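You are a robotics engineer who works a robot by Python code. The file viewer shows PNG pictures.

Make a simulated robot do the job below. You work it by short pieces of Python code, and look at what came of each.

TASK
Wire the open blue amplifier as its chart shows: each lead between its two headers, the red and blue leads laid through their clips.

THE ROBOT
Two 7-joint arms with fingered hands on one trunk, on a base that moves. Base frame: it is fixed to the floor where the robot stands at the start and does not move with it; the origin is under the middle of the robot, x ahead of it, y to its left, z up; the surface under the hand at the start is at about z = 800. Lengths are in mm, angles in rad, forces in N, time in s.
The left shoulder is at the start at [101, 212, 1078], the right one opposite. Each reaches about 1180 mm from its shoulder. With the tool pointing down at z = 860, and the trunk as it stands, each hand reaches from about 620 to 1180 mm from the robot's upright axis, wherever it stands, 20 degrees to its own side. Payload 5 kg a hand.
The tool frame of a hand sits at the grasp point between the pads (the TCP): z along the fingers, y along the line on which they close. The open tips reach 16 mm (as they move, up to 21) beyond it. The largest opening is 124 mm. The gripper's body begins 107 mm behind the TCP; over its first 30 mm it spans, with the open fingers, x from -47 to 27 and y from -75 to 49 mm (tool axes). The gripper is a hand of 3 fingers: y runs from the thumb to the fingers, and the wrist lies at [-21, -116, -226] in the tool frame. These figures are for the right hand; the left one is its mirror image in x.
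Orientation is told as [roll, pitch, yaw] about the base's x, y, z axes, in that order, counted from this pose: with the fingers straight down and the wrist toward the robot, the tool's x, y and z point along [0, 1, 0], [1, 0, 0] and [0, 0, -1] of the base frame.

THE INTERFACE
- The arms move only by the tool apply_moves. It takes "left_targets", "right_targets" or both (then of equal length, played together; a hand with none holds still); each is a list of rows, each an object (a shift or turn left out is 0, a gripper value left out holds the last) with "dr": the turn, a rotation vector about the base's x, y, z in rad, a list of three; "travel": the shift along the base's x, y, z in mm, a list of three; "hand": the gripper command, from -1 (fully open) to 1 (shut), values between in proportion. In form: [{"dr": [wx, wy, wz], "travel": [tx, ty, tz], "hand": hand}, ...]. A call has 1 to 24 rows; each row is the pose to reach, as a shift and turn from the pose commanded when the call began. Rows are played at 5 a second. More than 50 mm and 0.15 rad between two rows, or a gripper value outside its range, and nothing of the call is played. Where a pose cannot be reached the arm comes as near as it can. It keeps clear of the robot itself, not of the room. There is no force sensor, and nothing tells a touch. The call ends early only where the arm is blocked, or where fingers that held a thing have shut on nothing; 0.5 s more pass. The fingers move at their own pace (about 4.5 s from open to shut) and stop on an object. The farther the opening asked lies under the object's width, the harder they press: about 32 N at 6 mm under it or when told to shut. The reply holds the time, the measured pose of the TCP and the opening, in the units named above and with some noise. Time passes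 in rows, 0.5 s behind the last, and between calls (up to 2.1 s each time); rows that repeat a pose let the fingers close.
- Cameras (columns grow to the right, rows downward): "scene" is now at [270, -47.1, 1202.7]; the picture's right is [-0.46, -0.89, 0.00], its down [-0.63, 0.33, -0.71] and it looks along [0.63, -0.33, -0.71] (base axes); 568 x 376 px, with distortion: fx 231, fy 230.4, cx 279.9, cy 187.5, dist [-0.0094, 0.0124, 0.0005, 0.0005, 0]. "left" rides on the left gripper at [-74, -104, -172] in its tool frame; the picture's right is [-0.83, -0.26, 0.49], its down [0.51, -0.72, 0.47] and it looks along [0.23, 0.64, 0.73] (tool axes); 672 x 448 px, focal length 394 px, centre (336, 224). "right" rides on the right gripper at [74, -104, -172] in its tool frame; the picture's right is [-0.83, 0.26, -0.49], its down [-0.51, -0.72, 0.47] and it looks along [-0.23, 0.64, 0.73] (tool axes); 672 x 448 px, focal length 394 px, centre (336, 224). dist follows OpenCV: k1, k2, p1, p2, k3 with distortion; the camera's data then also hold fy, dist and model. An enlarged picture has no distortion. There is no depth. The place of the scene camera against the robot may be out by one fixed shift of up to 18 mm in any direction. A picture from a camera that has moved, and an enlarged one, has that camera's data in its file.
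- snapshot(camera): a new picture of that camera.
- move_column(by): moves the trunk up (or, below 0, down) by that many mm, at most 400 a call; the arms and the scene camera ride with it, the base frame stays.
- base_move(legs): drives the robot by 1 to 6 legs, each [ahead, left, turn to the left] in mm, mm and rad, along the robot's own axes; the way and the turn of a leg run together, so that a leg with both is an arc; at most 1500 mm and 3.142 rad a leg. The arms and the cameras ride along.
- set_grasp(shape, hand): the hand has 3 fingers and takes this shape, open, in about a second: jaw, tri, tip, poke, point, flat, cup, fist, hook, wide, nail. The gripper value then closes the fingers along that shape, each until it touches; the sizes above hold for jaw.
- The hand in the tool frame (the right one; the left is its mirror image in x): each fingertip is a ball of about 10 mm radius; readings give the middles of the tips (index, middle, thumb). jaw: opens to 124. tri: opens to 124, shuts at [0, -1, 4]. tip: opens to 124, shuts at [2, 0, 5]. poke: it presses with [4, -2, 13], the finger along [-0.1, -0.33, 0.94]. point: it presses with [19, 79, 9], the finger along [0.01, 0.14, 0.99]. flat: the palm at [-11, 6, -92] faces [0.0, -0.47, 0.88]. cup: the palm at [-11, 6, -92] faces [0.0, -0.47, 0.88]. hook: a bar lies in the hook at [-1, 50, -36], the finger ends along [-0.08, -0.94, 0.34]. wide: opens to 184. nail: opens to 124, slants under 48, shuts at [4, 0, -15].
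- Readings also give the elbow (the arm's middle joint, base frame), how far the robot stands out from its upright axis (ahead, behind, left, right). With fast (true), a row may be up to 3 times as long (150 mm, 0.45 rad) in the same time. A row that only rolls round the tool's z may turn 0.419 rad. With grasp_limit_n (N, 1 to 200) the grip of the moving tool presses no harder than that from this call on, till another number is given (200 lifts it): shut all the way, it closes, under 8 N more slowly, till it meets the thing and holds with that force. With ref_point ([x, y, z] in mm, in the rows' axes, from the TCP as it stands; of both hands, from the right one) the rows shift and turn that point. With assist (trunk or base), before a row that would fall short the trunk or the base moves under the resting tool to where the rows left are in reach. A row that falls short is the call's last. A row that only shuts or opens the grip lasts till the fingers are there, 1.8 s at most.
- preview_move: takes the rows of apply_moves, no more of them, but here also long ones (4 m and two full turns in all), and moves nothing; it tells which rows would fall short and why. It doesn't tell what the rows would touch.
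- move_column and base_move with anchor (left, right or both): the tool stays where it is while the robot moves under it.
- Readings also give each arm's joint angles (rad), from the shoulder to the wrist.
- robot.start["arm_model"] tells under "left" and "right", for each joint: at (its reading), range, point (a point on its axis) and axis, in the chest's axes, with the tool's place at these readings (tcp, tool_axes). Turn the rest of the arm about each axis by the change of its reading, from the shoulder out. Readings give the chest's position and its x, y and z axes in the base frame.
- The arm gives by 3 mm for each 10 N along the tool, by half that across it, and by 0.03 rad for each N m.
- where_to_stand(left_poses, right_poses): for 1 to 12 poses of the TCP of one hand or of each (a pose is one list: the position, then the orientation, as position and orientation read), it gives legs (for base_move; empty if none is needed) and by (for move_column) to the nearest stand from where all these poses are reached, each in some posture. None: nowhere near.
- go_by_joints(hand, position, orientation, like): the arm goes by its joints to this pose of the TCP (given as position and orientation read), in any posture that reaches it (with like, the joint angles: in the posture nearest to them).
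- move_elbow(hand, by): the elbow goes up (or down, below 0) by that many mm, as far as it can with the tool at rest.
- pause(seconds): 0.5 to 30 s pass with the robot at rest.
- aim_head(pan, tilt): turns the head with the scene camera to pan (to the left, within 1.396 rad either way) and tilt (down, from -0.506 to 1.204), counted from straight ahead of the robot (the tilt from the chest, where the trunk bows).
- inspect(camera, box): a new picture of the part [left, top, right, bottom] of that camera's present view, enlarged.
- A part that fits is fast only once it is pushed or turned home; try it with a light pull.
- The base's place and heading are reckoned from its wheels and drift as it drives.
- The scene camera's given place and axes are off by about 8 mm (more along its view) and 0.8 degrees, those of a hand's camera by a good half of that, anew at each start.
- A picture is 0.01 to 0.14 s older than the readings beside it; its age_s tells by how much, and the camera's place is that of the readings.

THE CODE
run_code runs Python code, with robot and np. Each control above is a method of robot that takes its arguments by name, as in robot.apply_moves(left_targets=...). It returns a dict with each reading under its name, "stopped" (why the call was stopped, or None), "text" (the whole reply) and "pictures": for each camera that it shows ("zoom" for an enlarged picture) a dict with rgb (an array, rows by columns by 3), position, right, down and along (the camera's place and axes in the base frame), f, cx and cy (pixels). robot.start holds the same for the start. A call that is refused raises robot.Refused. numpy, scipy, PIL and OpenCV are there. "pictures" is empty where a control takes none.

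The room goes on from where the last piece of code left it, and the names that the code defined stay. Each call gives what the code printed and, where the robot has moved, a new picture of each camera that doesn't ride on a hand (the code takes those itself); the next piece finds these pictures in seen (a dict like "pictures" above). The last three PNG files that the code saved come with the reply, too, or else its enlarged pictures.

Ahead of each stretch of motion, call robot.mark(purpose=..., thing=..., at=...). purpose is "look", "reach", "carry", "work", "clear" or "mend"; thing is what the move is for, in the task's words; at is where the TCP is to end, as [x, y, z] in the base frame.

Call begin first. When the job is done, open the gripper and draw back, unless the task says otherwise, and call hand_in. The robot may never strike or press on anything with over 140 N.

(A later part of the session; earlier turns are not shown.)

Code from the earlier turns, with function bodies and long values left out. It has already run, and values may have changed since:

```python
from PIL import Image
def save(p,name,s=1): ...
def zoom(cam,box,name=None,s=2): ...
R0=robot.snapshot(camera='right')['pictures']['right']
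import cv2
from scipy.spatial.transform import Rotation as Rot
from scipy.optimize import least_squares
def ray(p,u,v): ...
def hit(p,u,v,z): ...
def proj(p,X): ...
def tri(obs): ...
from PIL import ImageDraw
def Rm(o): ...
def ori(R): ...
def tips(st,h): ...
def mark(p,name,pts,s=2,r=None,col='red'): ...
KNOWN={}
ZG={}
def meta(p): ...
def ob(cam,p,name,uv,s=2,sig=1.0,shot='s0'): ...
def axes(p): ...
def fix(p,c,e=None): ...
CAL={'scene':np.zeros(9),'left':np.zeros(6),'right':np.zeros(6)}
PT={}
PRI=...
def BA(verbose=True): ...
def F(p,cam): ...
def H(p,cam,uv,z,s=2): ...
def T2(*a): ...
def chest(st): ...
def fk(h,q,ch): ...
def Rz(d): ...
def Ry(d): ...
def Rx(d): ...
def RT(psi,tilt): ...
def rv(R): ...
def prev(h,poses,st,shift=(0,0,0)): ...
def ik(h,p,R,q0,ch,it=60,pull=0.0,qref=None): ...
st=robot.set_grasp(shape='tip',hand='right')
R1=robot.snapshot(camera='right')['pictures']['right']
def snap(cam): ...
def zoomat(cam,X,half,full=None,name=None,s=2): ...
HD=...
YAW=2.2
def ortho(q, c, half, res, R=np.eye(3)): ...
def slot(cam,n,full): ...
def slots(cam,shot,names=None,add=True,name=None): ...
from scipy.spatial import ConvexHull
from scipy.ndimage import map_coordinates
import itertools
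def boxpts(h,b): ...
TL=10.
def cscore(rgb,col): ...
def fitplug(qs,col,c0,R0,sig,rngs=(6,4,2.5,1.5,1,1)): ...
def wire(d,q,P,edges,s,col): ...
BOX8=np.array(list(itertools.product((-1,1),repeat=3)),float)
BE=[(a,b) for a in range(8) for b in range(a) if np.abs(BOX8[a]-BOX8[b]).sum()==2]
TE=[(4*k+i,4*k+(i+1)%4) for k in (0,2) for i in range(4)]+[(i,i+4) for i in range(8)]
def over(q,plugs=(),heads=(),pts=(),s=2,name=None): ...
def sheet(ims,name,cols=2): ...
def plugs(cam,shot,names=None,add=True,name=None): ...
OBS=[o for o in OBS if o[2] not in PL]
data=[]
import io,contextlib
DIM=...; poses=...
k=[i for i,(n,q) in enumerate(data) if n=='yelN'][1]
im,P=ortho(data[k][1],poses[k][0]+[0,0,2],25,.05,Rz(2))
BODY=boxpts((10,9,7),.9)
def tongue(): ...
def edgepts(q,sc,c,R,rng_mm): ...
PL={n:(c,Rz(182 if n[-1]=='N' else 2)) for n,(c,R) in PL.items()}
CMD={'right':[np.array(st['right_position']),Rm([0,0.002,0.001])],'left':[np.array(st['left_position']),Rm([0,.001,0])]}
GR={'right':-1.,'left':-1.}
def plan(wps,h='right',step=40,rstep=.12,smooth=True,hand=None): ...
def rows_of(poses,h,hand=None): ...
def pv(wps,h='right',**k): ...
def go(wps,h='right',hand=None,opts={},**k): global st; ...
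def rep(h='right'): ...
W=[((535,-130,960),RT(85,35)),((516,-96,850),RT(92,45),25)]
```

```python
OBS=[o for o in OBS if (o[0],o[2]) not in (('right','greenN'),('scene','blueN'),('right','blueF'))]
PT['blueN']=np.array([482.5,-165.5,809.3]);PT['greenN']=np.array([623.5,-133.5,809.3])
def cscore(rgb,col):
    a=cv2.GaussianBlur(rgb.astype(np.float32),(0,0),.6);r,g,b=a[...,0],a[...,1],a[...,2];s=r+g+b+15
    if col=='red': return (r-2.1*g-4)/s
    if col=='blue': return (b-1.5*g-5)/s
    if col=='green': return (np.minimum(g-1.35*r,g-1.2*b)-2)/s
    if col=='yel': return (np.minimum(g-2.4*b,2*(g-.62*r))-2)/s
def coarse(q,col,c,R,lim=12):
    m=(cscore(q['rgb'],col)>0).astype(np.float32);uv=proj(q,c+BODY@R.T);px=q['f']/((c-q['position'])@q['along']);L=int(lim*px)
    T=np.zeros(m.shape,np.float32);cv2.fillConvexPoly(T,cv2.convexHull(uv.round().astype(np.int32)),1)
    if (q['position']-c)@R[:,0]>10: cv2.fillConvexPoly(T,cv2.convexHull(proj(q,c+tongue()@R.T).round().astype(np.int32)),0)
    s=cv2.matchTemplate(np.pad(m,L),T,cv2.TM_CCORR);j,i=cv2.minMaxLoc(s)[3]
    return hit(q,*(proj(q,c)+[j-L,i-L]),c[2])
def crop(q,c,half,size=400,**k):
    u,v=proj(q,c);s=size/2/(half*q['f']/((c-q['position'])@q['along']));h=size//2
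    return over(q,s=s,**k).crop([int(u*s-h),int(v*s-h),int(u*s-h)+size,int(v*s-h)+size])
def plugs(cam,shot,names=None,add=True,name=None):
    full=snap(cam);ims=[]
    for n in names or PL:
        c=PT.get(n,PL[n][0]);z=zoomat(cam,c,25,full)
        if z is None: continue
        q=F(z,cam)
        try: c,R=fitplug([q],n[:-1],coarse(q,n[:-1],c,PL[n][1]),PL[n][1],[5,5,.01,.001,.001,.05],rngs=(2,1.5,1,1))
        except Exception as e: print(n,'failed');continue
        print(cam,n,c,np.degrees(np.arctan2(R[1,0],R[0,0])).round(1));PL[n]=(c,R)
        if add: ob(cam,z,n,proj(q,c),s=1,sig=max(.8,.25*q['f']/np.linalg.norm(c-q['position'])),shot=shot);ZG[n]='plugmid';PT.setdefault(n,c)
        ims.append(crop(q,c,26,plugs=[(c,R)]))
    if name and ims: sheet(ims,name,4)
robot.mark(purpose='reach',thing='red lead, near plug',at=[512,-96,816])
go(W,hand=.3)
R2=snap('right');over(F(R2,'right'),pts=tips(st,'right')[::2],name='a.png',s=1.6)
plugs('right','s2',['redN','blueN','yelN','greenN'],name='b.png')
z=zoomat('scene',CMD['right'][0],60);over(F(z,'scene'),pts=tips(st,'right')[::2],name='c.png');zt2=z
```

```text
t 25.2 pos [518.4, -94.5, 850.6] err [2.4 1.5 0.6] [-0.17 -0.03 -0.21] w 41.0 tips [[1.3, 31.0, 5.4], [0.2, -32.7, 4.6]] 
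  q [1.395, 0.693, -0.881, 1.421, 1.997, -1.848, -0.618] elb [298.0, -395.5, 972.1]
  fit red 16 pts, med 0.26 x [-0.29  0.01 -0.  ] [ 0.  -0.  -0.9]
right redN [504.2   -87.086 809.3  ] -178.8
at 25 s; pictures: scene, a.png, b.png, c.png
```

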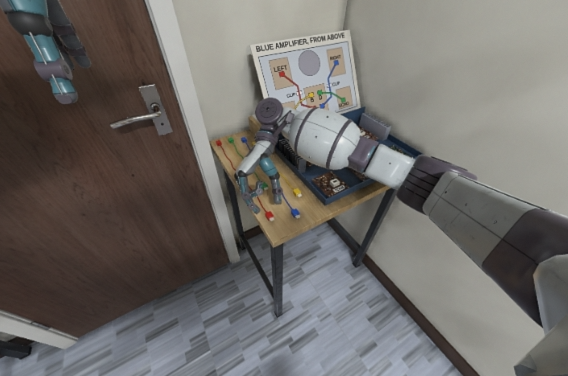

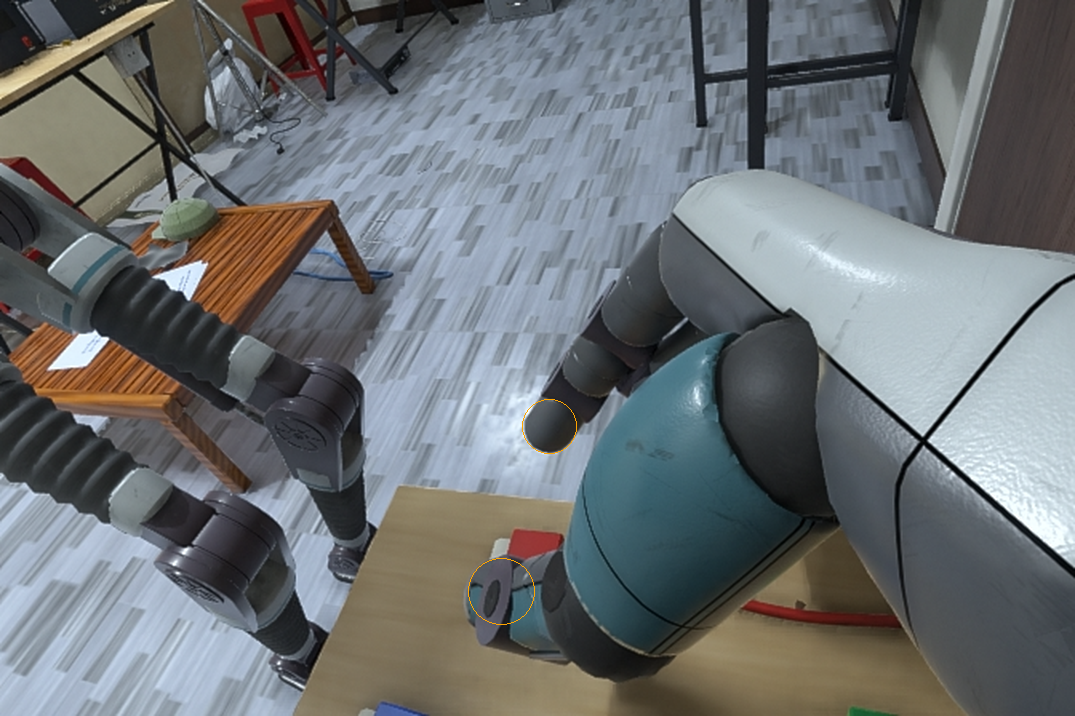

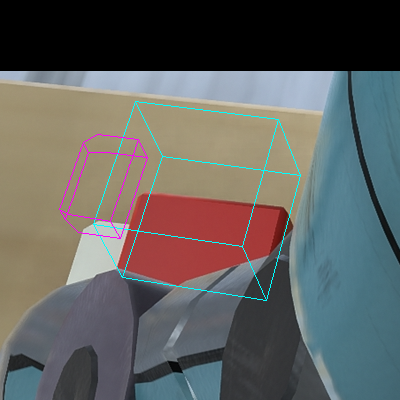

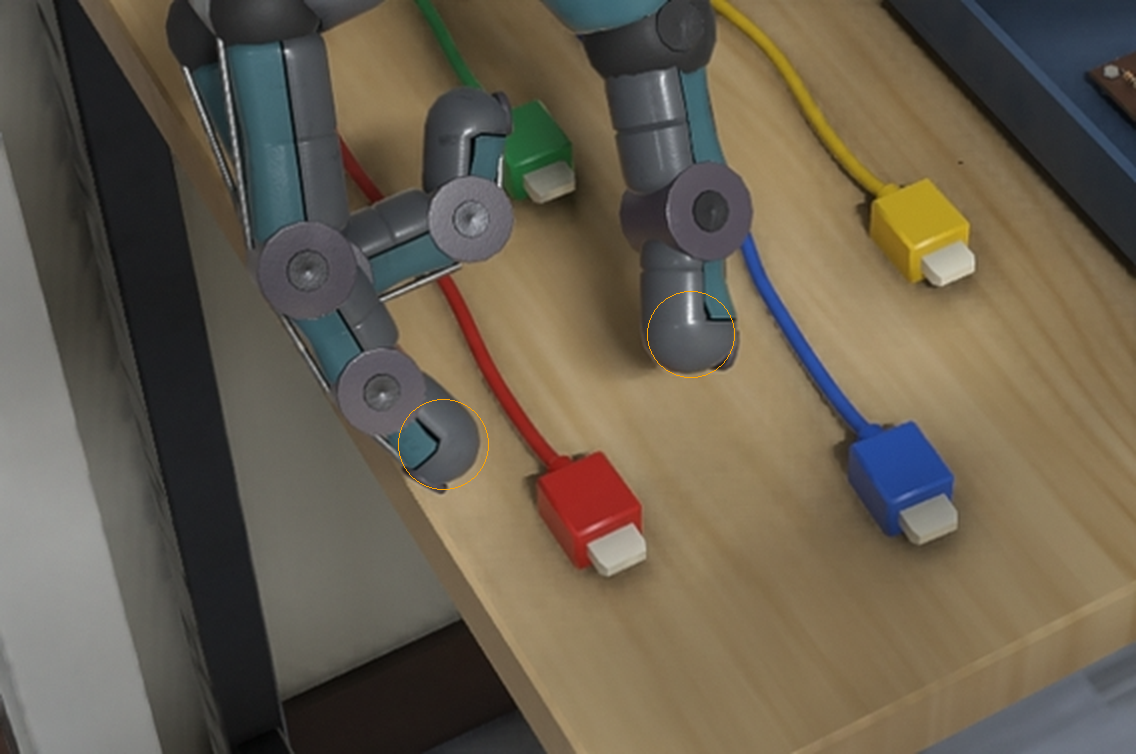

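```python
OBS=[o for o in OBS if o[5]!='rights2']
def BA(verbose=True):
    global SHOT,ZZ
    names=sorted({o[2] for o in OBS});zn=sorted({ZG[n] for n in names if n in ZG});shots=sorted({o[5] for o in OBS})
    for n in names:
        if n not in PT:
            oo=[(fix(o[1],CAL[o[0]]),*o[3]) for o in OBS if o[2]==n]
            PT[n]=KNOWN[n][0] if n in KNOWN else (tri(oo)[0] if len(oo)>1 else hit(*oo[0],830))
    N=len(names);M=len(shots)
    x0=np.concatenate([CAL['scene'],CAL['left'],CAL['right']]+[PT[n] for n in names]+[np.zeros(6*M+4)]+[[np.mean([PT[n][2] for n in names if ZG.get(n)==g])] for g in zn])
    ci=np.array([('scene','left','right').index(o[0]) for o in OBS]);pi=np.array([names.index(o[2]) for o in OBS]);si=np.array([shots.index(o[5]) for o in OBS]);old=np.array([o[5].endswith('s0') for o in OBS])
    POS=np.array([o[1]['position'] for o in OBS]);AX=np.array([axes(o[1]) for o in OBS]);ff=np.array([o[1]['f']/o[4] for o in OBS])
    XY=np.array([(lambda d:d[:2]/d[2])(axes(o[1]).T@ray(o[1],*o[3])[1]) for o in OBS]);own=np.array([o[2].startswith('own') for o in OBS]);kn=np.array([o[2] in KNOWN for o in OBS])
    def f(x):
        C=np.array([x[:6],x[9:15],x[15:21]]);P=x[21:21+3*N].reshape(N,3);E=x[21+3*N:21+3*N+6*M].reshape(M,6);ep=x[21+3*N+6*M:25+3*N+6*M];Z=dict(zip(zn,x[25+3*N+6*M:]))
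        X=P[pi].copy();m=old&~kn;X[m]=X[m]@Rz(ep[3]).T+ep[:3]
        Eo=E[si]*(~own)[:,None]
        d=X-POS-(ci==0)[:,None]*x[6:9]-Eo[:,:3]
        piv=(ci>0)[:,None]*AX[:,:,2]*205
        d=Rot.from_rotvec(-Eo[:,3:]).apply(d-piv)+piv
        d=Rot.from_rotvec(-C[ci,3:]).apply(np.einsum('nij,ni->nj',AX,d)-C[ci,:3])
        r=[((d[:,:2]/d[:,2:]-XY)*ff[:,None]).ravel(),x[:9]/PRI['scene'],x[9:15]/PRI['left'],x[15:21]/PRI['right'],(E/[.3,.3,.3,.0012,.0012,.0012]).ravel(),ep/[3,3,1,.3]]
        r.append([(P[i,2]-Z[ZG[n]])/.15 for i,n in enumerate(names) if n in ZG])
        r+=[(P[i]-KNOWN[n][0])/KNOWN[n][1] for i,n in enumerate(names) if n in KNOWN]
        r.append([(Z['plugtop']-Z['table']-13.7)/.2,(Z['plugmid']-Z['table']-7)/.2])
        return np.concatenate(r)
    s=least_squares(f,x0,x_scale='jac',loss='soft_l1',f_scale=2,max_nfev=25);x=s.x
    CAL.update(scene=x[:9],left=x[9:15],right=x[15:21]);PT.update({n:x[21+3*i:24+3*i] for i,n in enumerate(names)});ZZ=dict(zip(zn,x[25+3*N+6*M:].round(2)));SHOT=dict(zip(shots,x[21+3*N:21+3*N+6*M].reshape(M,6)))
    if verbose:
        sd=np.sqrt(np.diag(np.linalg.pinv(s.jac.T@s.jac)))
        print('rms',np.sqrt(np.mean(s.fun**2)).round(2),'right',CAL['right'][:3],CAL['right'][3:]*1000,'+-',sd[15:18],'epoch',x[21+3*N+6*M:25+3*N+6*M],ZZ,sd[-1].round(2))
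        for i,o in enumerate(OBS):
            if np.abs(s.fun[2*i:2*i+2]).max()>2.5: print('  out',o[5],o[2],s.fun[2*i:2*i+2])
tr=tips(st,'right')
ob('scene',zt2,'ri2',(438,440),sig=2,shot='s2');KNOWN['ri2']=(tr[0],.8)
ob('scene',zt2,'rt2',(685,331),sig=2,shot='s2');KNOWN['rt2']=(tr[2],.8)
ob('right',R2,'own2',(550,426),s=1.6,sig=1,shot='s2');KNOWN['own2']=(tr[0],.6)
plugs('scene','s2',['redN','blueN','yelN'])
z=zoomat('right',PT['redN'],25);q=F(z,'right')
c,R=fitplug([q],'red',PT['redN'],Rz(182.2),[3,3,.01,.001,.001,.005],rngs=(3,2,1,1));print(c)
over(q,[(c,R)],name='a.png');ob('right',z,'redN',proj(q,c),s=1,sig=3,shot='s2')
BA();print({n:PT[n].round(1) for n in list(HD)+list(PL)})
```

```text
fit red 51 pts, med 0.39 x [ 0.49 -0.16 -0.  ] [ 0.   0.  -0.2]
scene redN [508.717 -96.382 809.3  ] -179.0
  fit blue 38 pts, med 0.05 x [ 0.81 -1.01 -0.  ] [0.  0.  1.5]
scene blueN [ 482.537 -165.523  809.3  ] 180.0
  fit yel 53 pts, med 0.11 x [ 1.2  -0.36  0.  ] [-0.   0.   0.4]
scene yelN [ 550.311 -211.045  809.3  ] -176.0
  fit red 22 pts, med 0.07 x [-0.13  2.66 -0.  ] [-0.   0.   0.1]
[508.904 -98.907 809.3  ]
rms 0.37 right [ 3.033 -2.577  0.613] [ 4.166  5.552 -1.923] +- [1.033 1.079 1.41 ] epoch [ 2.049  0.038 -0.016  0.117] {'head': np.float64(830.49), 'plugmid': np.float64(807.22), 'plugtop': np.float64(813.94), 'table': np.float64(800.21)} 1.06
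{'A': array([ 523.9, -447.9,  830.5]), 'B': array([ 584. , -445.2,  830.5]), 'C': array([ 525.6, -491.8,  830.5]), 'D': array([ 585.7, -489.1,  830.5]), 'TONE': array([ 518.9, -329.6,  830.5]), 'RIGHT': array([ 700.3, -597.2,  830.5]), 'ECHO': array([ 530.6, -609.9,  830.5]), 'LEFT': array([ 689.1, -327. ,  830.5]), 'redN': array([508.7, -97.4, 807.2]), 'blueN': array([ 482.6, -166.9,  807.2]), 'yelN': array([ 550.6, -212.3,  807.2]), 'greenN': array([ 625. , -134.8,  807.2]), 'redF': array([925.7, -77.4, 807.2]), 'greenF': array([ 922.2, -126.1,  807.2]), 'blueF': array([ 900.2, -172.3,  807.2]), 'yelF': array([ 848.3, -199.2,  807.2])}
at 25 s; pictures: a.png
```

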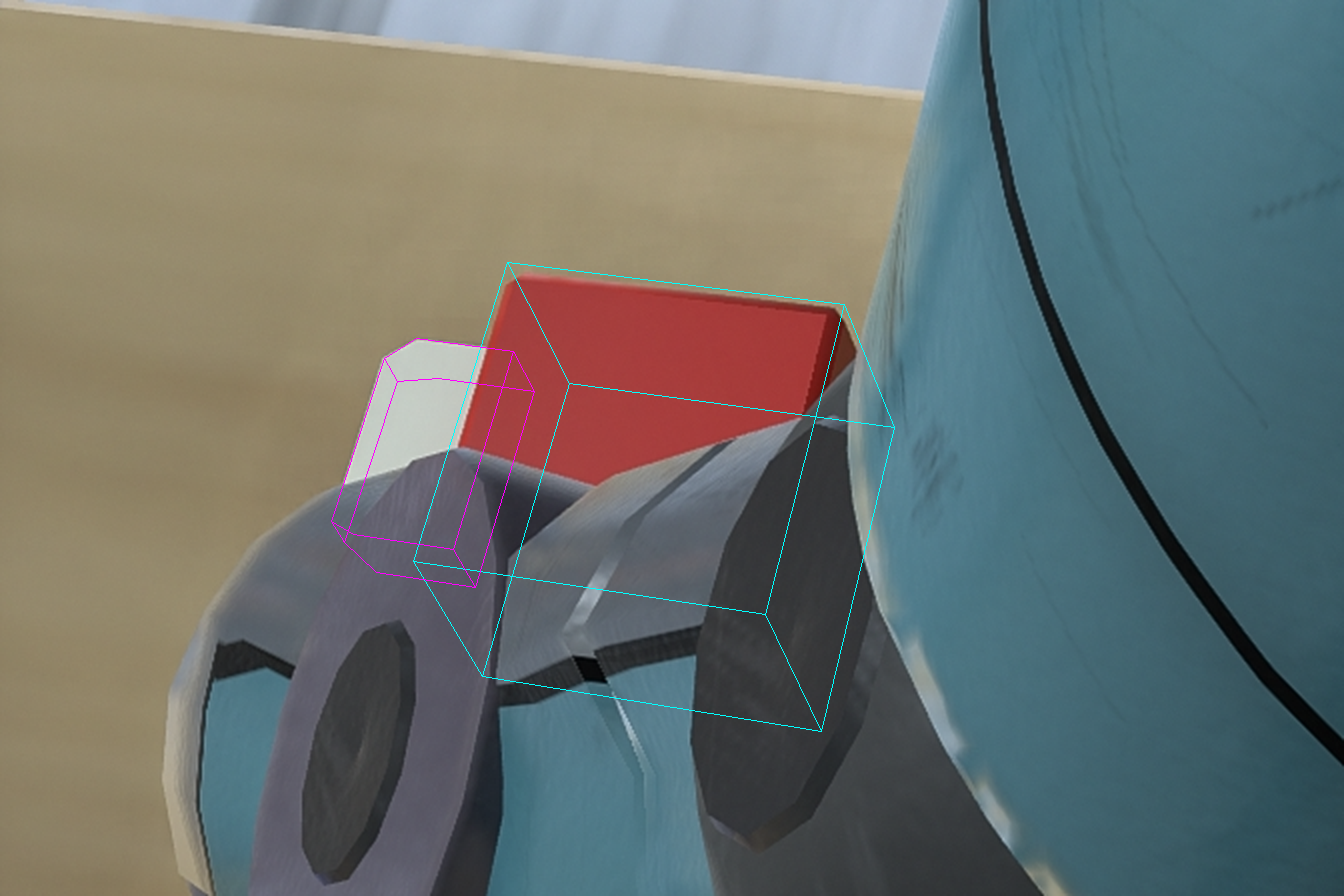

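```python
CMD['right'][0]=np.array(st['right_position']);CMD['right'][1]=Rm(st['right_orientation'])
PIN=np.array([1,-.6,5.2])
def tcp_for(X,R,off=PIN): return np.asarray(X,float)-R@off
R=RT(92.2,45)
go([(tcp_for((509.2,-97.4,810.6),R),R,16)],smooth=False)
def look(X=None,half=40,**k):
    X=CMD['right'][0]+CMD['right'][1]@PIN if X is None else X;out=[]
    for cam,nm in (('right','a.png'),('scene','b.png')):
        z=zoomat(cam,X,half)
        if z is not None: over(F(z,cam),name=nm,**k)
        out.append(z)
    return out
zz=look(pts=tips(st,'right')[::2],plugs=[(PT['redN'],Rz(182.2))])
```

```text
t 26.3 pos [514.0, -99.9, 816.0] err [ 0.4 -3.3  2.4] [-0.06  0.15  0.05] w 41.6 tips [[1.3, 31.0, 5.4], [0.0, -32.0, 3.4]] 
  q [1.365, 0.691, -0.904, 1.391, 1.976, -1.831, -0.675] elb [290.2, -395.4, 962.4]
at 26 s; pictures: scene, a.png, b.png
```

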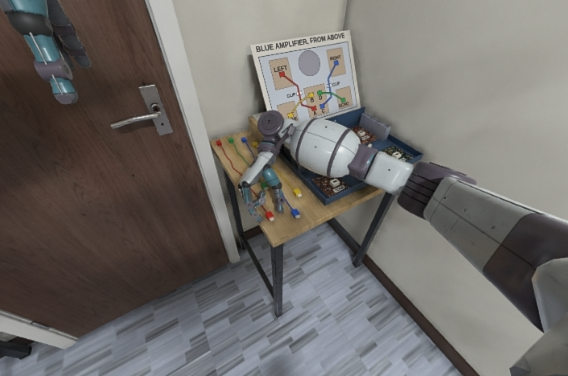

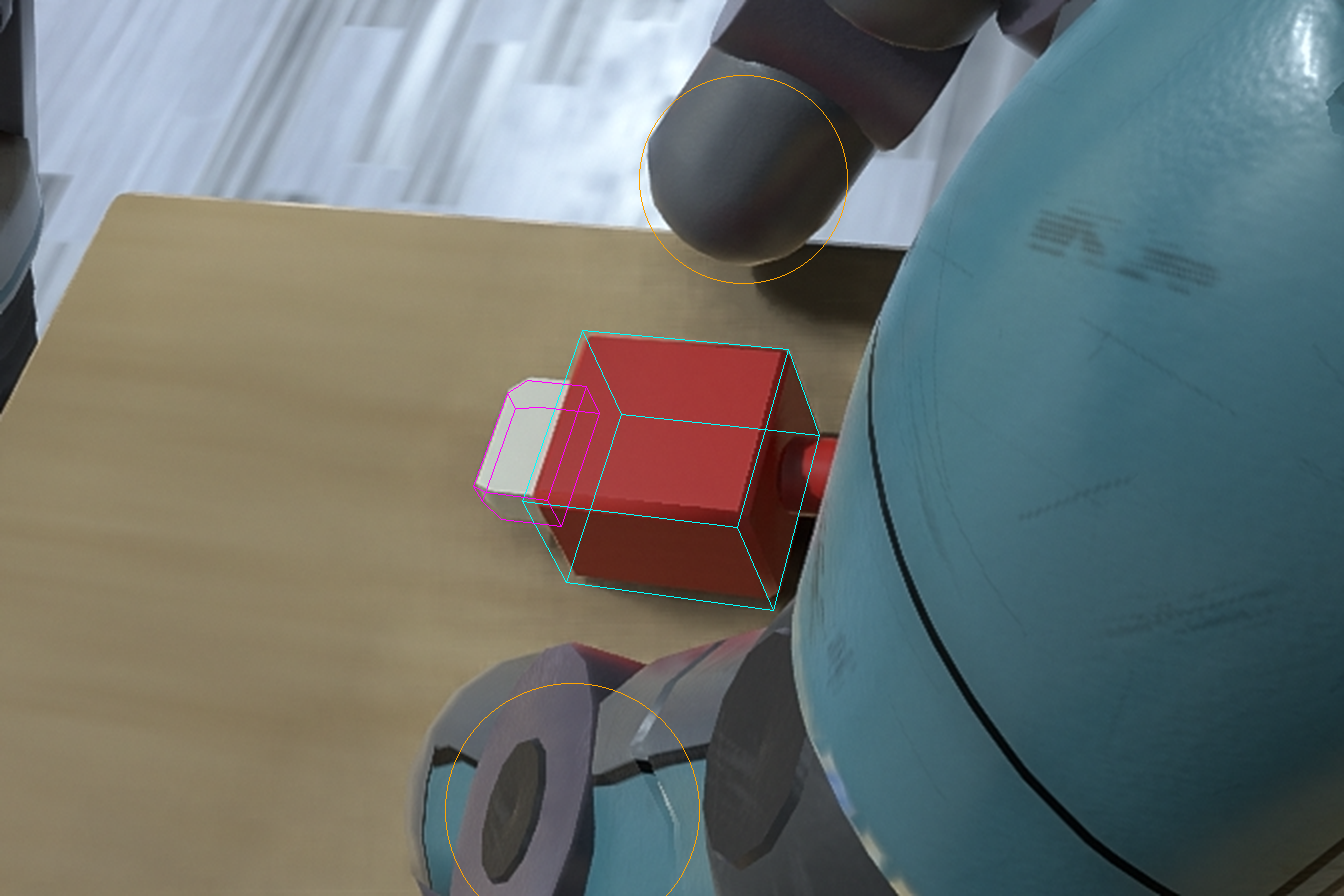

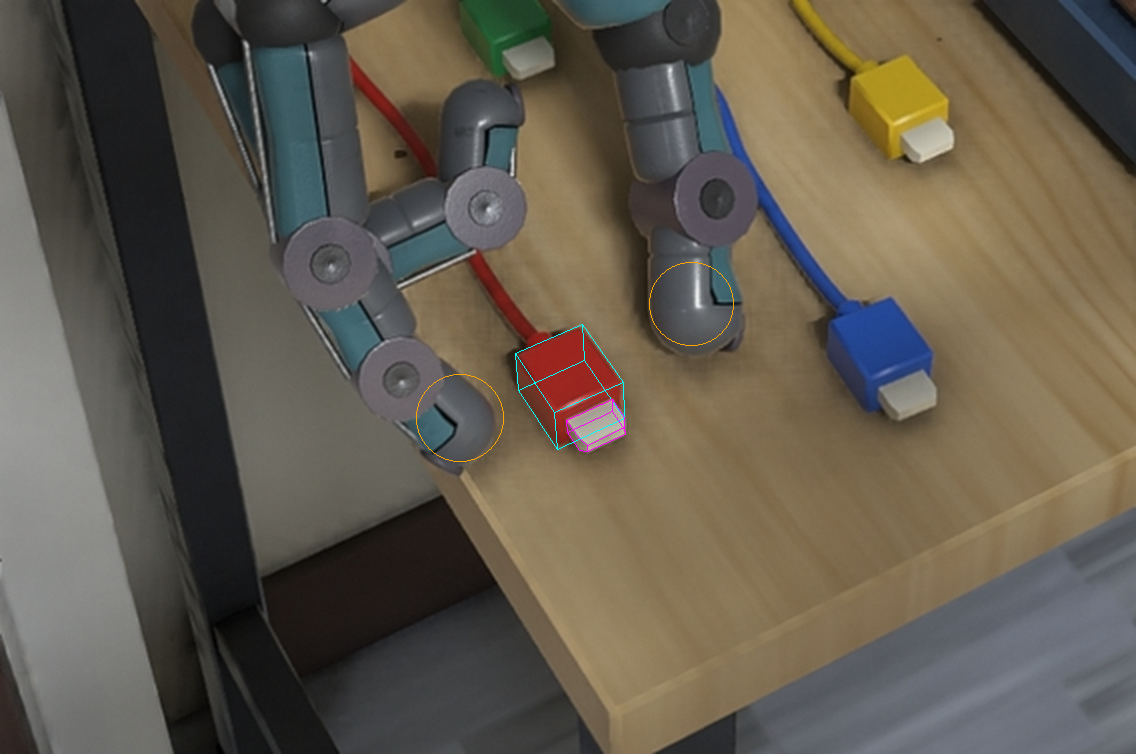

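```python
r=robot.snapshot(camera='right');print(r['text']);print(meta(r['pictures']['right']));print(meta(zz[0]))
def tool_from_cam(p):
    Ac=axes(R0_).T@Rm(robot.start['right_orientation']);R=axes(p)@Ac;off=Rm(robot.start['right_orientation']).T@(R0_['position']-np.array(robot.start['right_position']))
    return p['position']-R@off,R,off
R0_=R0
print(tool_from_cam(r['pictures']['right'])[::2],tool_from_cam(R2)[0],tool_from_cam(R1)[0],tool_from_cam(z)[0])
print(st['text'])
```

```text
taken
{'position': array([ 586.8, -200.5,  988.3]), 'right': array([ 0.923,  0.298, -0.242]), 'down': array([ 0.051, -0.72 , -0.693]), 'along': array([-0.38 ,  0.627, -0.68 ]), 'f': 394.1, 'cx': 336.0, 'cy': 224.0, 'age_s': 0.022}
{'position': array([ 586.8, -200.5,  988.3]), 'right': array([ 0.923,  0.298, -0.242]), 'down': array([ 0.051, -0.72 , -0.693]), 'along': array([-0.38 ,  0.627, -0.68 ]), 'f': 1199.3, 'cx': 348.8, 'cy': -47.2, 'age_s': 0.022}
(array([512.448, -99.067, 814.569]), array([  74.108, -103.852, -172.4  ])) [518.277 -95.499 849.49 ] [ 574.364 -357.257 1236.912] [518.277 -95.499 849.49 ]
t: 26.3
left_position: [578.1, 163.2, 1209.0]
left_orientation: [-0.001, 0.0, 0.001]
left_width: 123.7
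left_shape: jaw
left_fingertips: [[-9.0, 71.6, 4.2], [16.8, 70.7, 4.9], [0.2, -72.6, 2.0]]
left_joint angles: [1.981, 0.559, -0.885, 2.04, 1.066, -2.009, 1.143]
left_elbow: [410.5, 539.5, 1181.0]
right_position: [514.0, -99.9, 816.0]
right_orientation: [0.788, 0.001, 1.61]
right_width: 41.6
right_shape: tip
right_fingertips: [[1.3, 31.0, 5.4], [-13.7, -4.4, -57.4], [0.0, -32.0, 3.4]]
right_joint angles: [1.365, 0.691, -0.904, 1.391, 1.976, -1.831, -0.675]
right_elbow: [290.2, -395.4, 962.4]
right joints allow a turn about the tool's z of: [3.84, -0.873]
trunk travel left (down, up): [-397.0, 167.0]
robot x, y, heading: [-91.3, 100.7, -0.001]
stands out: [848.0, 272.0, 534.0, 590.0]
chest position: [-29.1, 99.9, 1212.2]
chest axes: [[0.8675, -0.0006, -0.4975], [0.0005, 1.0, -0.0004], [0.4975, 0.0, 0.8675]]
head pan, tilt: [-0.483, 0.785]
at 26 s; pictures: none, as the robot has not moved
```

```python
ACAM=np.array([[-0.83,0.26,-0.49],[-0.51,-0.72,0.47],[-0.23,0.64,0.73]])
ACAM=axes(R0).T@Rm([0,0,0.001]);u_,s_,v_=np.linalg.svd(ACAM);ACAM=u_@v_
def tool(p=None):
    p=p or snap('right');R=Rot.from_matrix(axes(p)@ACAM).as_matrix();return p['position']-R@np.array([74,-104,-172.]),R
LOG=[]
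def rep(h='right'):
    p,R=tool();LOG.append((np.array(st['right_position']),Rm(st['right_orientation']),p,R,CMD['right'][0].copy(),CMD['right'][1].copy()))
    print('t',st['t'],'pos',st[h+'_position'],'err',(np.array(st[h+'_position'])-CMD[h][0]).round(1),'cam err',(p-CMD['right'][0]).round(1),np.degrees(rv(R@CMD['right'][1].T)).round(2),'w',st[h+'_width'],'tips',st[h+'_fingertips'][::2],'\n  q',st[h+'_joint angles'],'elb',st[h+'_elbow'])
def grip(v,h='right',n=1,d=(0,0,0),**o):
    global st
    st=robot.apply_moves(**{h+'_targets':[dict(hand=float(v),travel=list(map(float,d)))]*n},**o);GR[h]=v;CMD[h][0]=CMD[h][0]+d
    if st['stopped']: print('STOPPED',st['stopped'])
    rep(h)
print(meta(snap('left')))
grip(1,n=2,d=(0,1.5,-.6))
print(meta(snap('left')))
def tips2(): 
    p,R=tool();return p+np.array(st['right_fingertips'])[::2]@R.T
zz=look(half=25,pts=tips2(),plugs=[(PT['redN'],Rz(182.2))])
```

```text
{'position': array([ 473.8,   86.8, 1380.3]), 'right': array([-0.263, -0.831, -0.491]), 'down': array([-0.721,  0.507, -0.472]), 'along': array([ 0.641,  0.23 , -0.732]), 'f': 394.1, 'cx': 336.0, 'cy': 224.0, 'age_s': 0.029}
t 27.3 pos [513.3, -100.1, 815.3] err [-0.3 -5.   2.3] cam err [-0.5 -3.7  1.9] [-0.15  0.28  0.09] w 21.0 tips [[2.3, 19.9, 6.2], [3.0, -24.4, 4.0]] 
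  q [1.365, 0.689, -0.906, 1.395, 1.972, -1.829, -0.672] elb [295.3, -392.8, 960.8]
{'position': array([ 475.3,   89. , 1380.4]), 'right': array([-0.263, -0.829, -0.493]), 'down': array([-0.721,  0.508, -0.47 ]), 'along': array([ 0.64 ,  0.232, -0.732]), 'f': 394.1, 'cx': 336.0, 'cy': 224.0, 'age_s': 0.043}
at 27 s; pictures: scene, a.png, b.png
```

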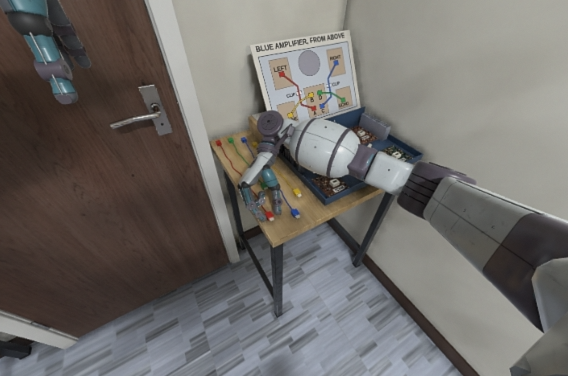

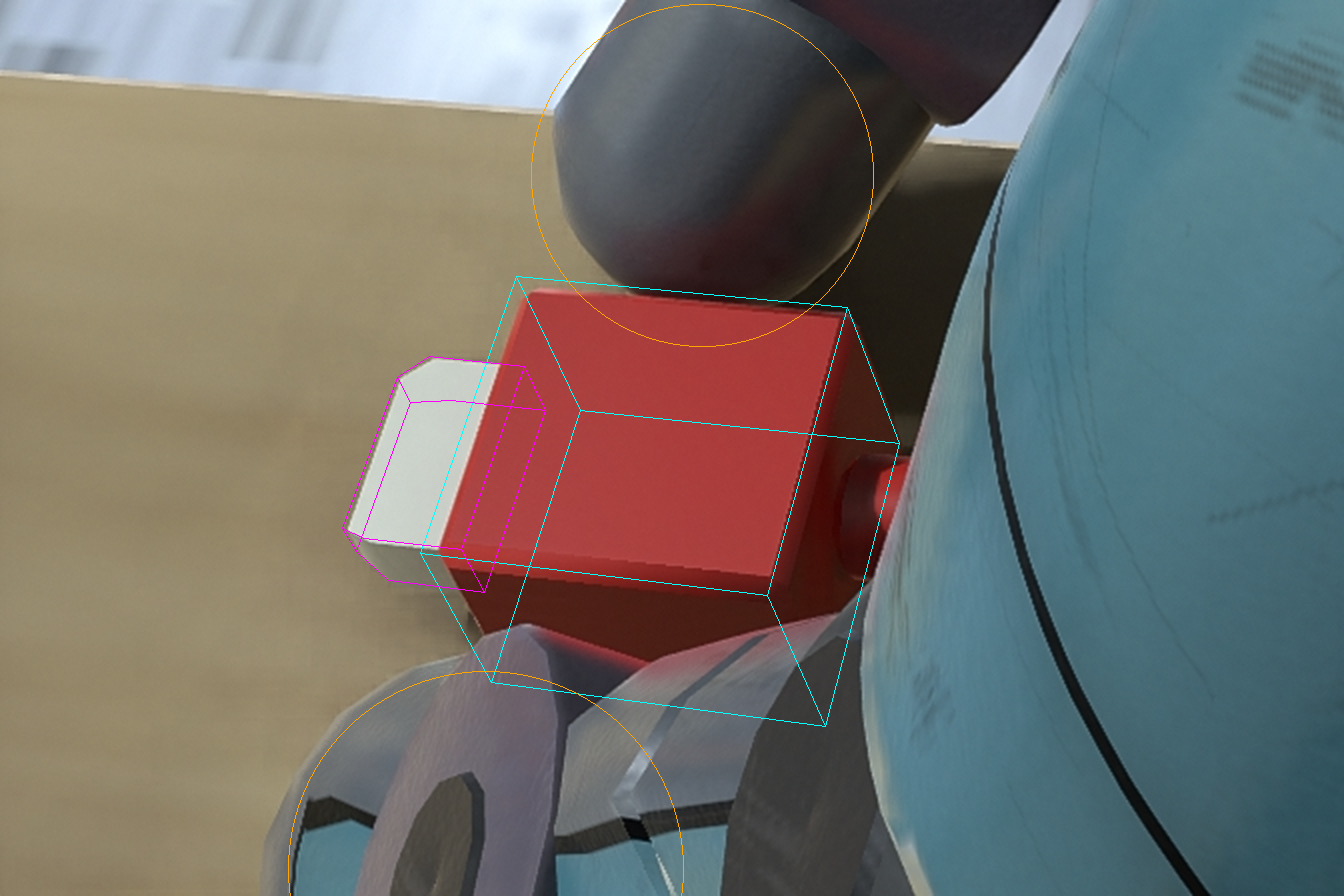

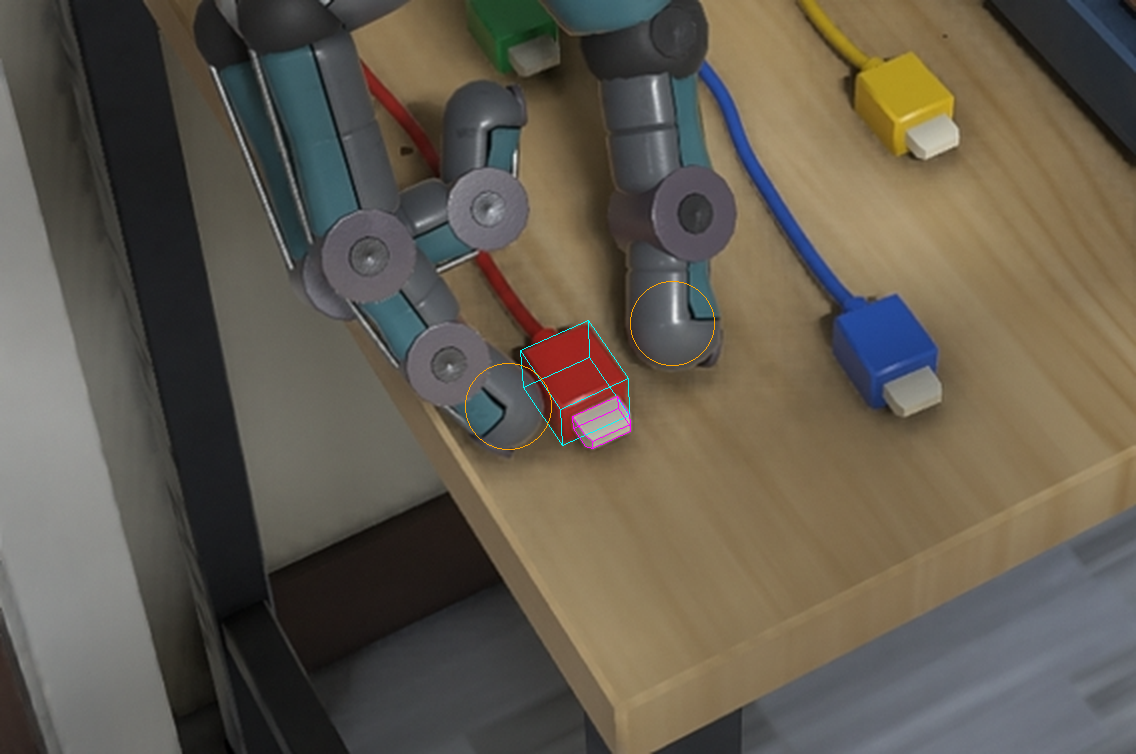

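```python
grip(1,n=1)
zz=look(half=25,pts=tips2(),plugs=[(PT['redN'],Rz(182.2))]);print(tips2())
```

```text
t 28.0 pos [512.9, -98.3, 814.4] err [-0.7 -3.2  1.4] cam err [-0.7 -4.4  0.7] [-0.21  0.18  0.09] w 12.6 tips [[4.3, 12.8, 5.1], [2.9, -18.8, 2.6]] 
  q [1.363, 0.689, -0.906, 1.395, 1.974, -1.829, -0.672] elb [293.5, -392.7, 962.1]
[[ 505.7    -86.972  813.123]
 [ 509.72  -118.433  814.004]]
at 28 s; pictures: scene, a.png, b.png
```

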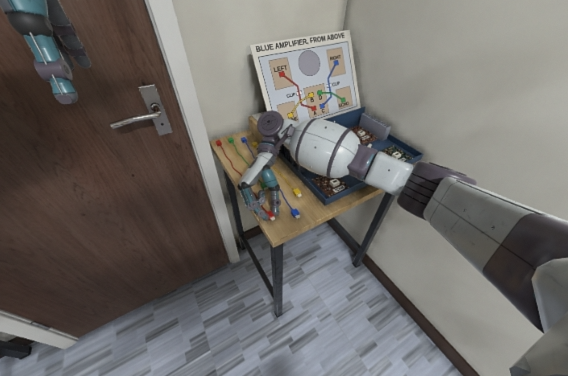

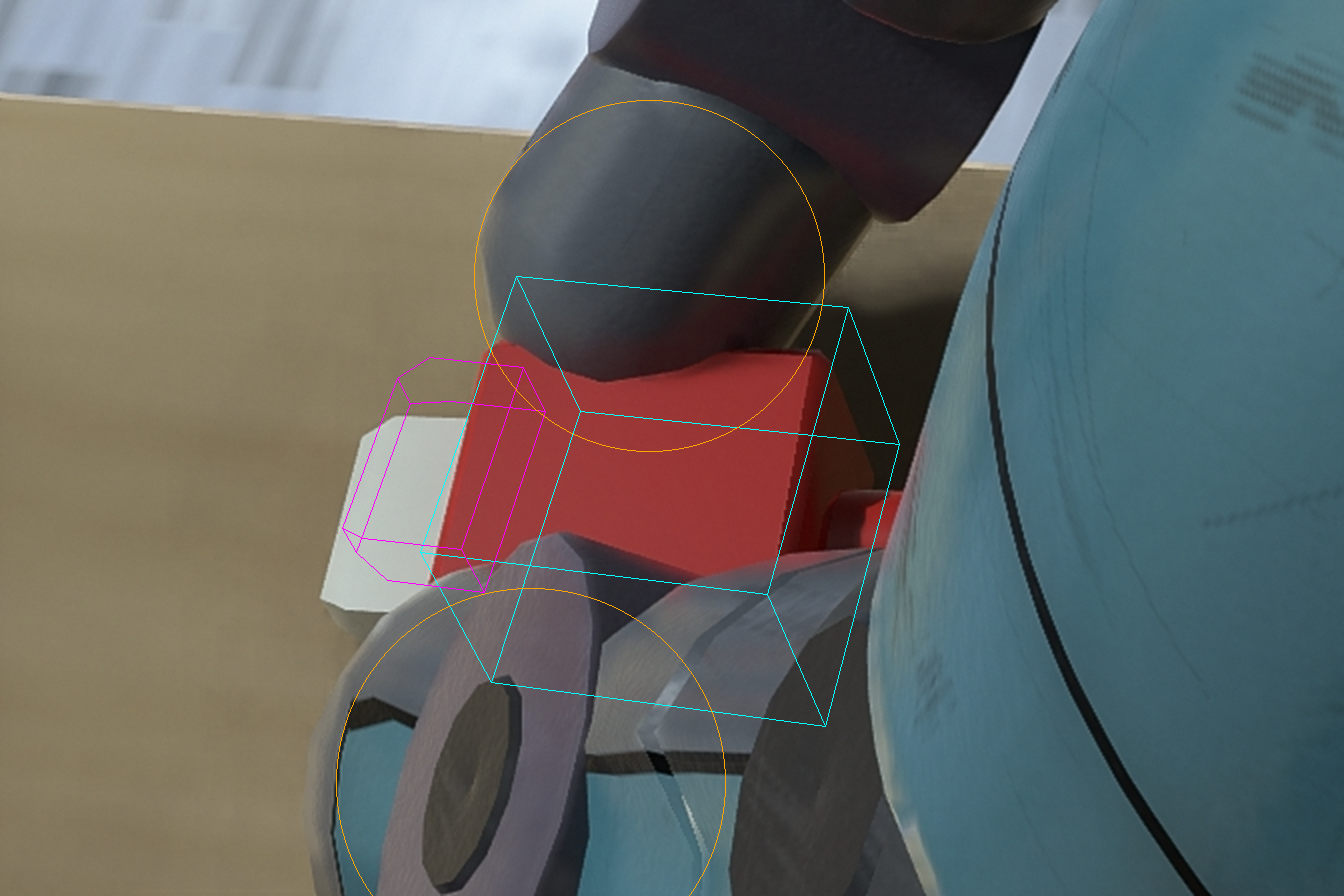

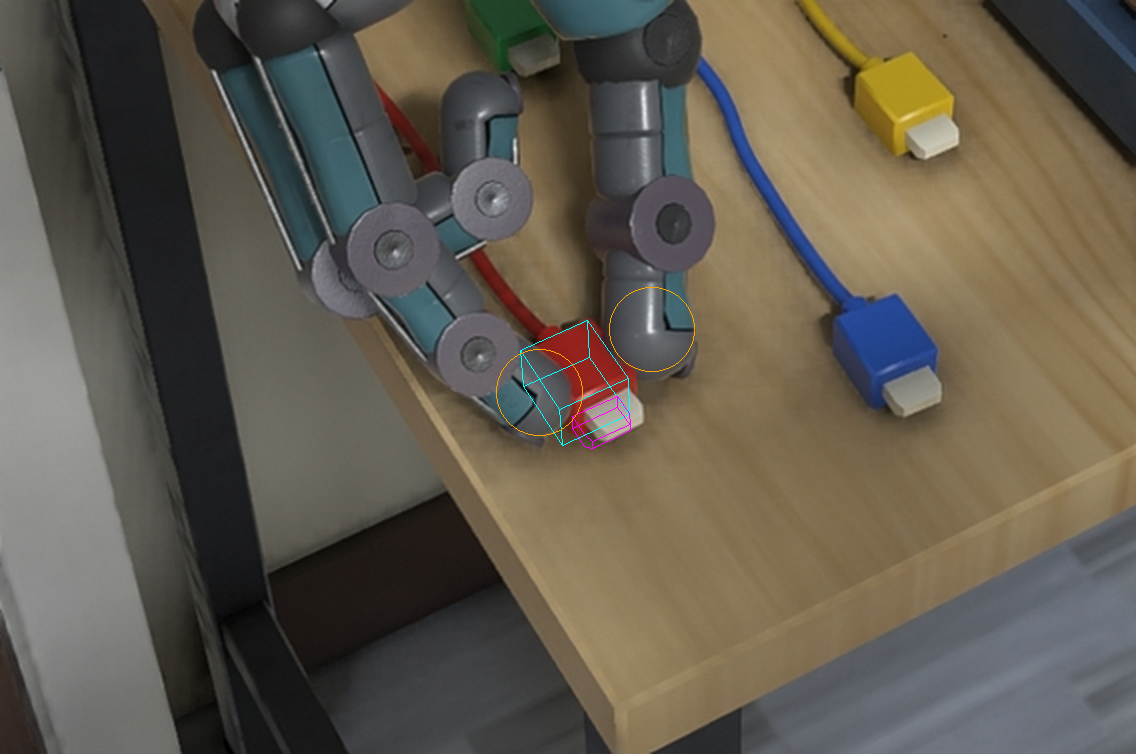

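```python
robot.mark(purpose='carry',thing='red lead, plug to header A',at=[520,-448,845])
p=CMD['right'][0]
go([(p+[0,0,14],None,7),(p+[-8,0,40],None,14)],smooth=False)
def inhand(col,c_t,R_t,cams=('right','scene'),sig=(3,3,3,.15,.15,.15),rngs=(3,2,1.5,1,1),half=25):
    p,R=tool();c=p+R@c_t;qs=[F(zoomat(cam,c,half),cam) for cam in cams]
    c,Rp=fitplug(qs,col,c,R@R_t,sig,rngs)
    for q,nm in zip(qs,('a.png','b.png')): over(q,[(c,Rp)],name=nm)
    global QS;QS=qs
    print('in hand',R.T@(c-p),'t',(R.T@Rp)[:,0],'w',(R.T@Rp)[:,1]);return R.T@(c-p),R.T@Rp
zz=look(half=25,pts=tips2())
```

```text
t 29.4 pos [506.7, -96.3, 852.9] err [ 1.1 -1.2 -0.1] cam err [ 0.7 -1.4 -0.3] [ 0.06 -0.05 -0.01] w 11.0 tips [[3.4, 12.7, 5.9], [1.0, -18.9, 3.9]] 
  q [1.377, 0.714, -0.876, 1.468, 2.009, -1.836, -0.602] elb [287.6, -405.1, 968.0]
at 29 s; pictures: scene, a.png, b.png
```

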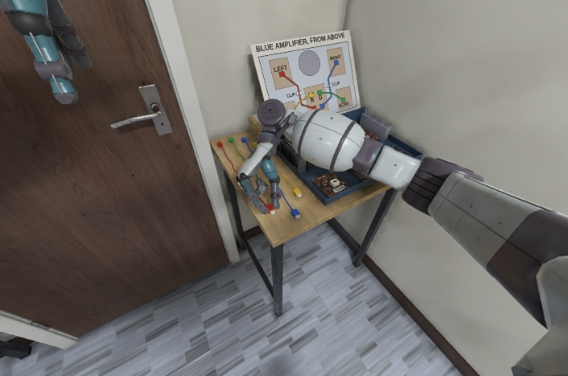

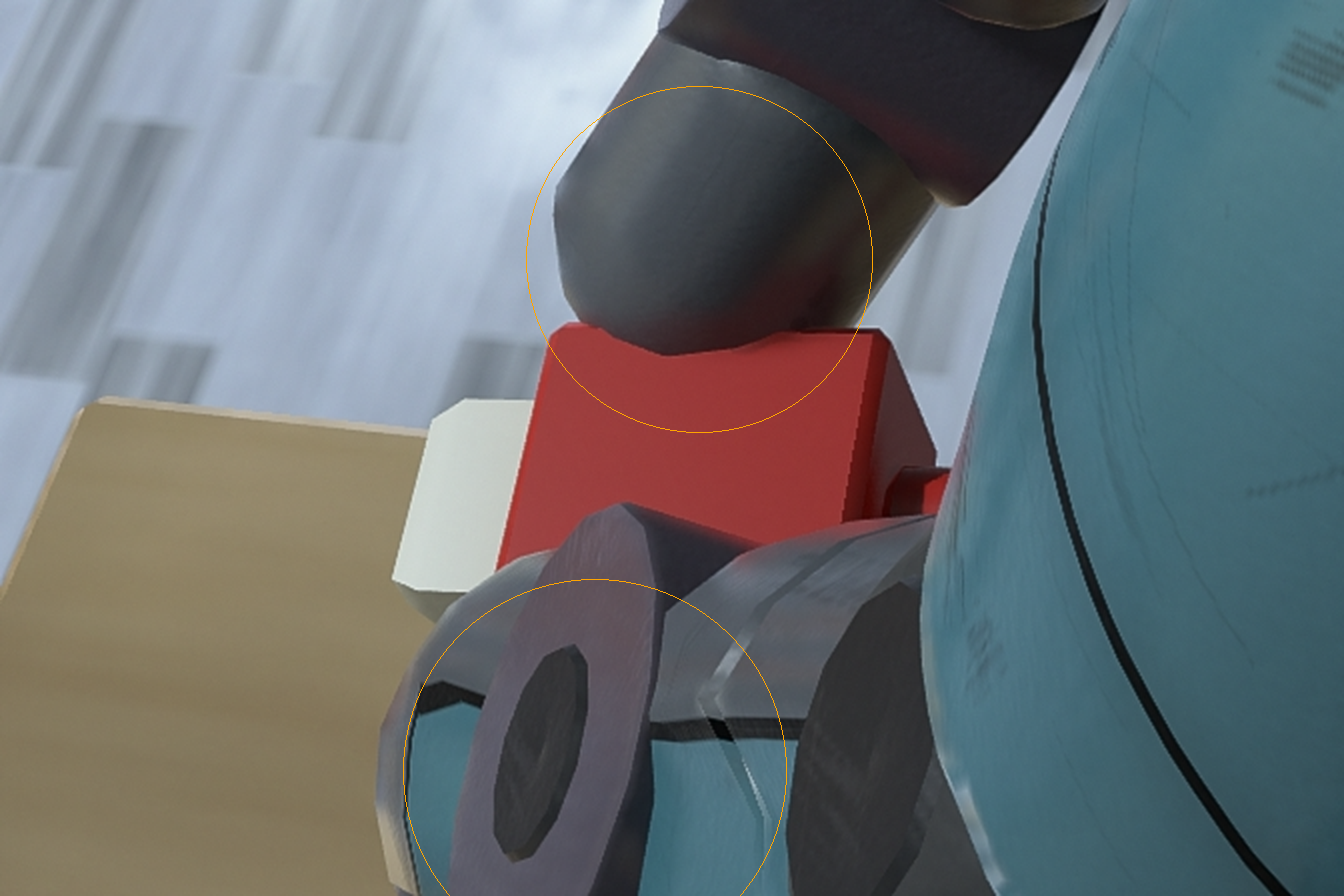

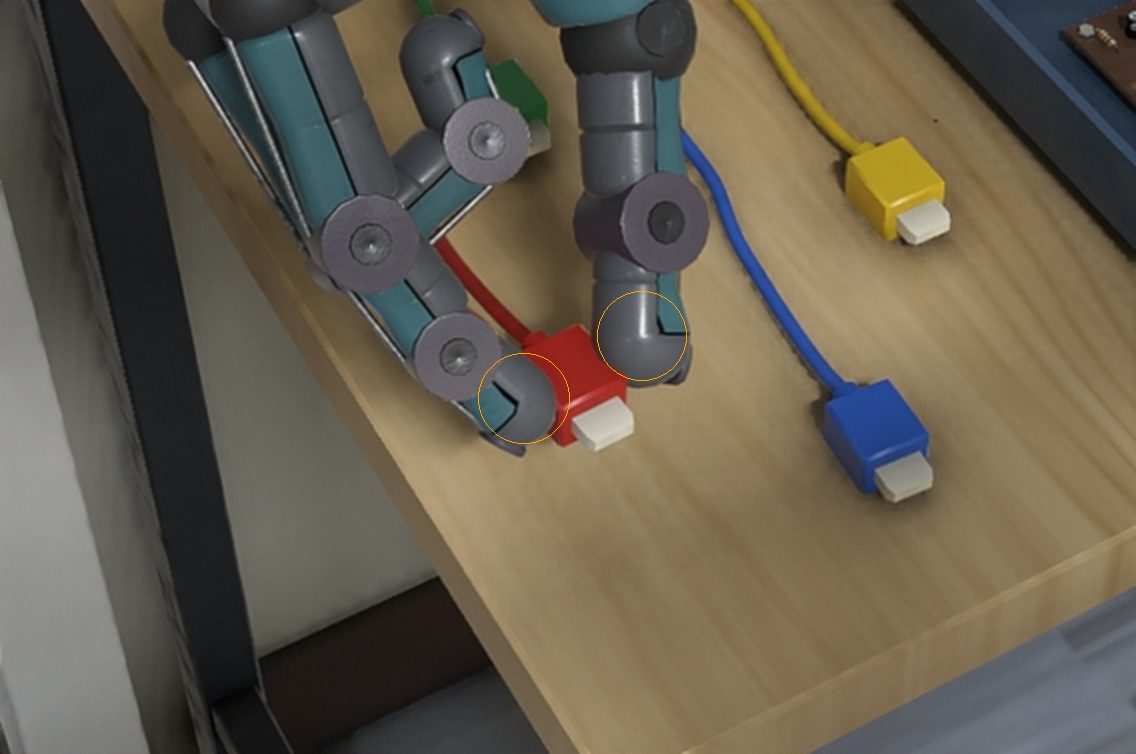

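```python
def pnp(obs,c_t,R_t,sig=(4,4,4,.3,.3,.3),tl=None):
    p,R=tl or tool();sig=np.array(sig)
    def pose(x): return p+R@(c_t+x[:3]),R@R_t@Rot.from_rotvec(x[3:6]).as_matrix()
    def f(x):
        c,Rp=pose(x);r=[x[:6]/sig,x[6:]/.5]
        for z,cam,pts in obs:
            q=F(z,cam)
            for m,uv in pts: r.append((proj(q,c+Rp@np.array(m,float)+(x[6:] if cam!='right' else 0))*2-uv)/2.5)
        return np.concatenate(r)
    s=least_squares(f,np.zeros(9),loss='soft_l1');c,Rp=pose(s.x);print('res',s.fun[6:].round(1))
    for (z,cam,pts),nm in zip(obs,('a.png','b.png')): crop(F(z,cam),c+4*Rp[:,0],26,900,plugs=[(c,Rp)]).save(nm)
    print('in hand',R.T@(c-p),'t',(R.T@Rp)[:,0],'w',(R.T@Rp)[:,1],'rot',np.degrees(s.x[3:6]));return R.T@(c-p),R.T@Rp
R_nom=RT(92.2,45).T@Rz(182.2);c_nom=PIN+RT(92.2,45).T@np.array([0,0,-4.5])
IH=pnp([(zz[0],'right',[((18,-5,1.3),(432,420)),((18,5,1.3),(392,579)),((16,-6,2.3),(465,399)),((16,6,2.3),(416,592)),((9.1,-8.1,7),(563,331)),((-9.1,-8.1,7),(873,335))]),
(zz[1],'scene',[((10,-6,2.3),(572,420)),((10,6,2.3),(620,397)),((18,5,1.3),(633,422)),((18,-5,-1.3),(595,451)),((18,5,-1.3),(634,431)),((-9.5,8.5,6.7),(583,325))])],c_nom,R_nom)
```

```text
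res [-0.5  0.1 -0.4  0.2  0.7  0.6 -0.1 -0.5  0.   0.6 -1.4 -0.3 -0.7 -0.8  1.9  0.3 -0.6 -0.8 -0.4  0.4  0.6  0.5 -0.3 -0.   0.1 -1.2 -0.1]
in hand [-3.462 -0.478  8.217] t [ 0.719 -0.084  0.69 ] w [-0.093 -0.995 -0.025] rot [-2.685 -1.3    4.81 ]
at 29 s; pictures: a.png, b.png
```

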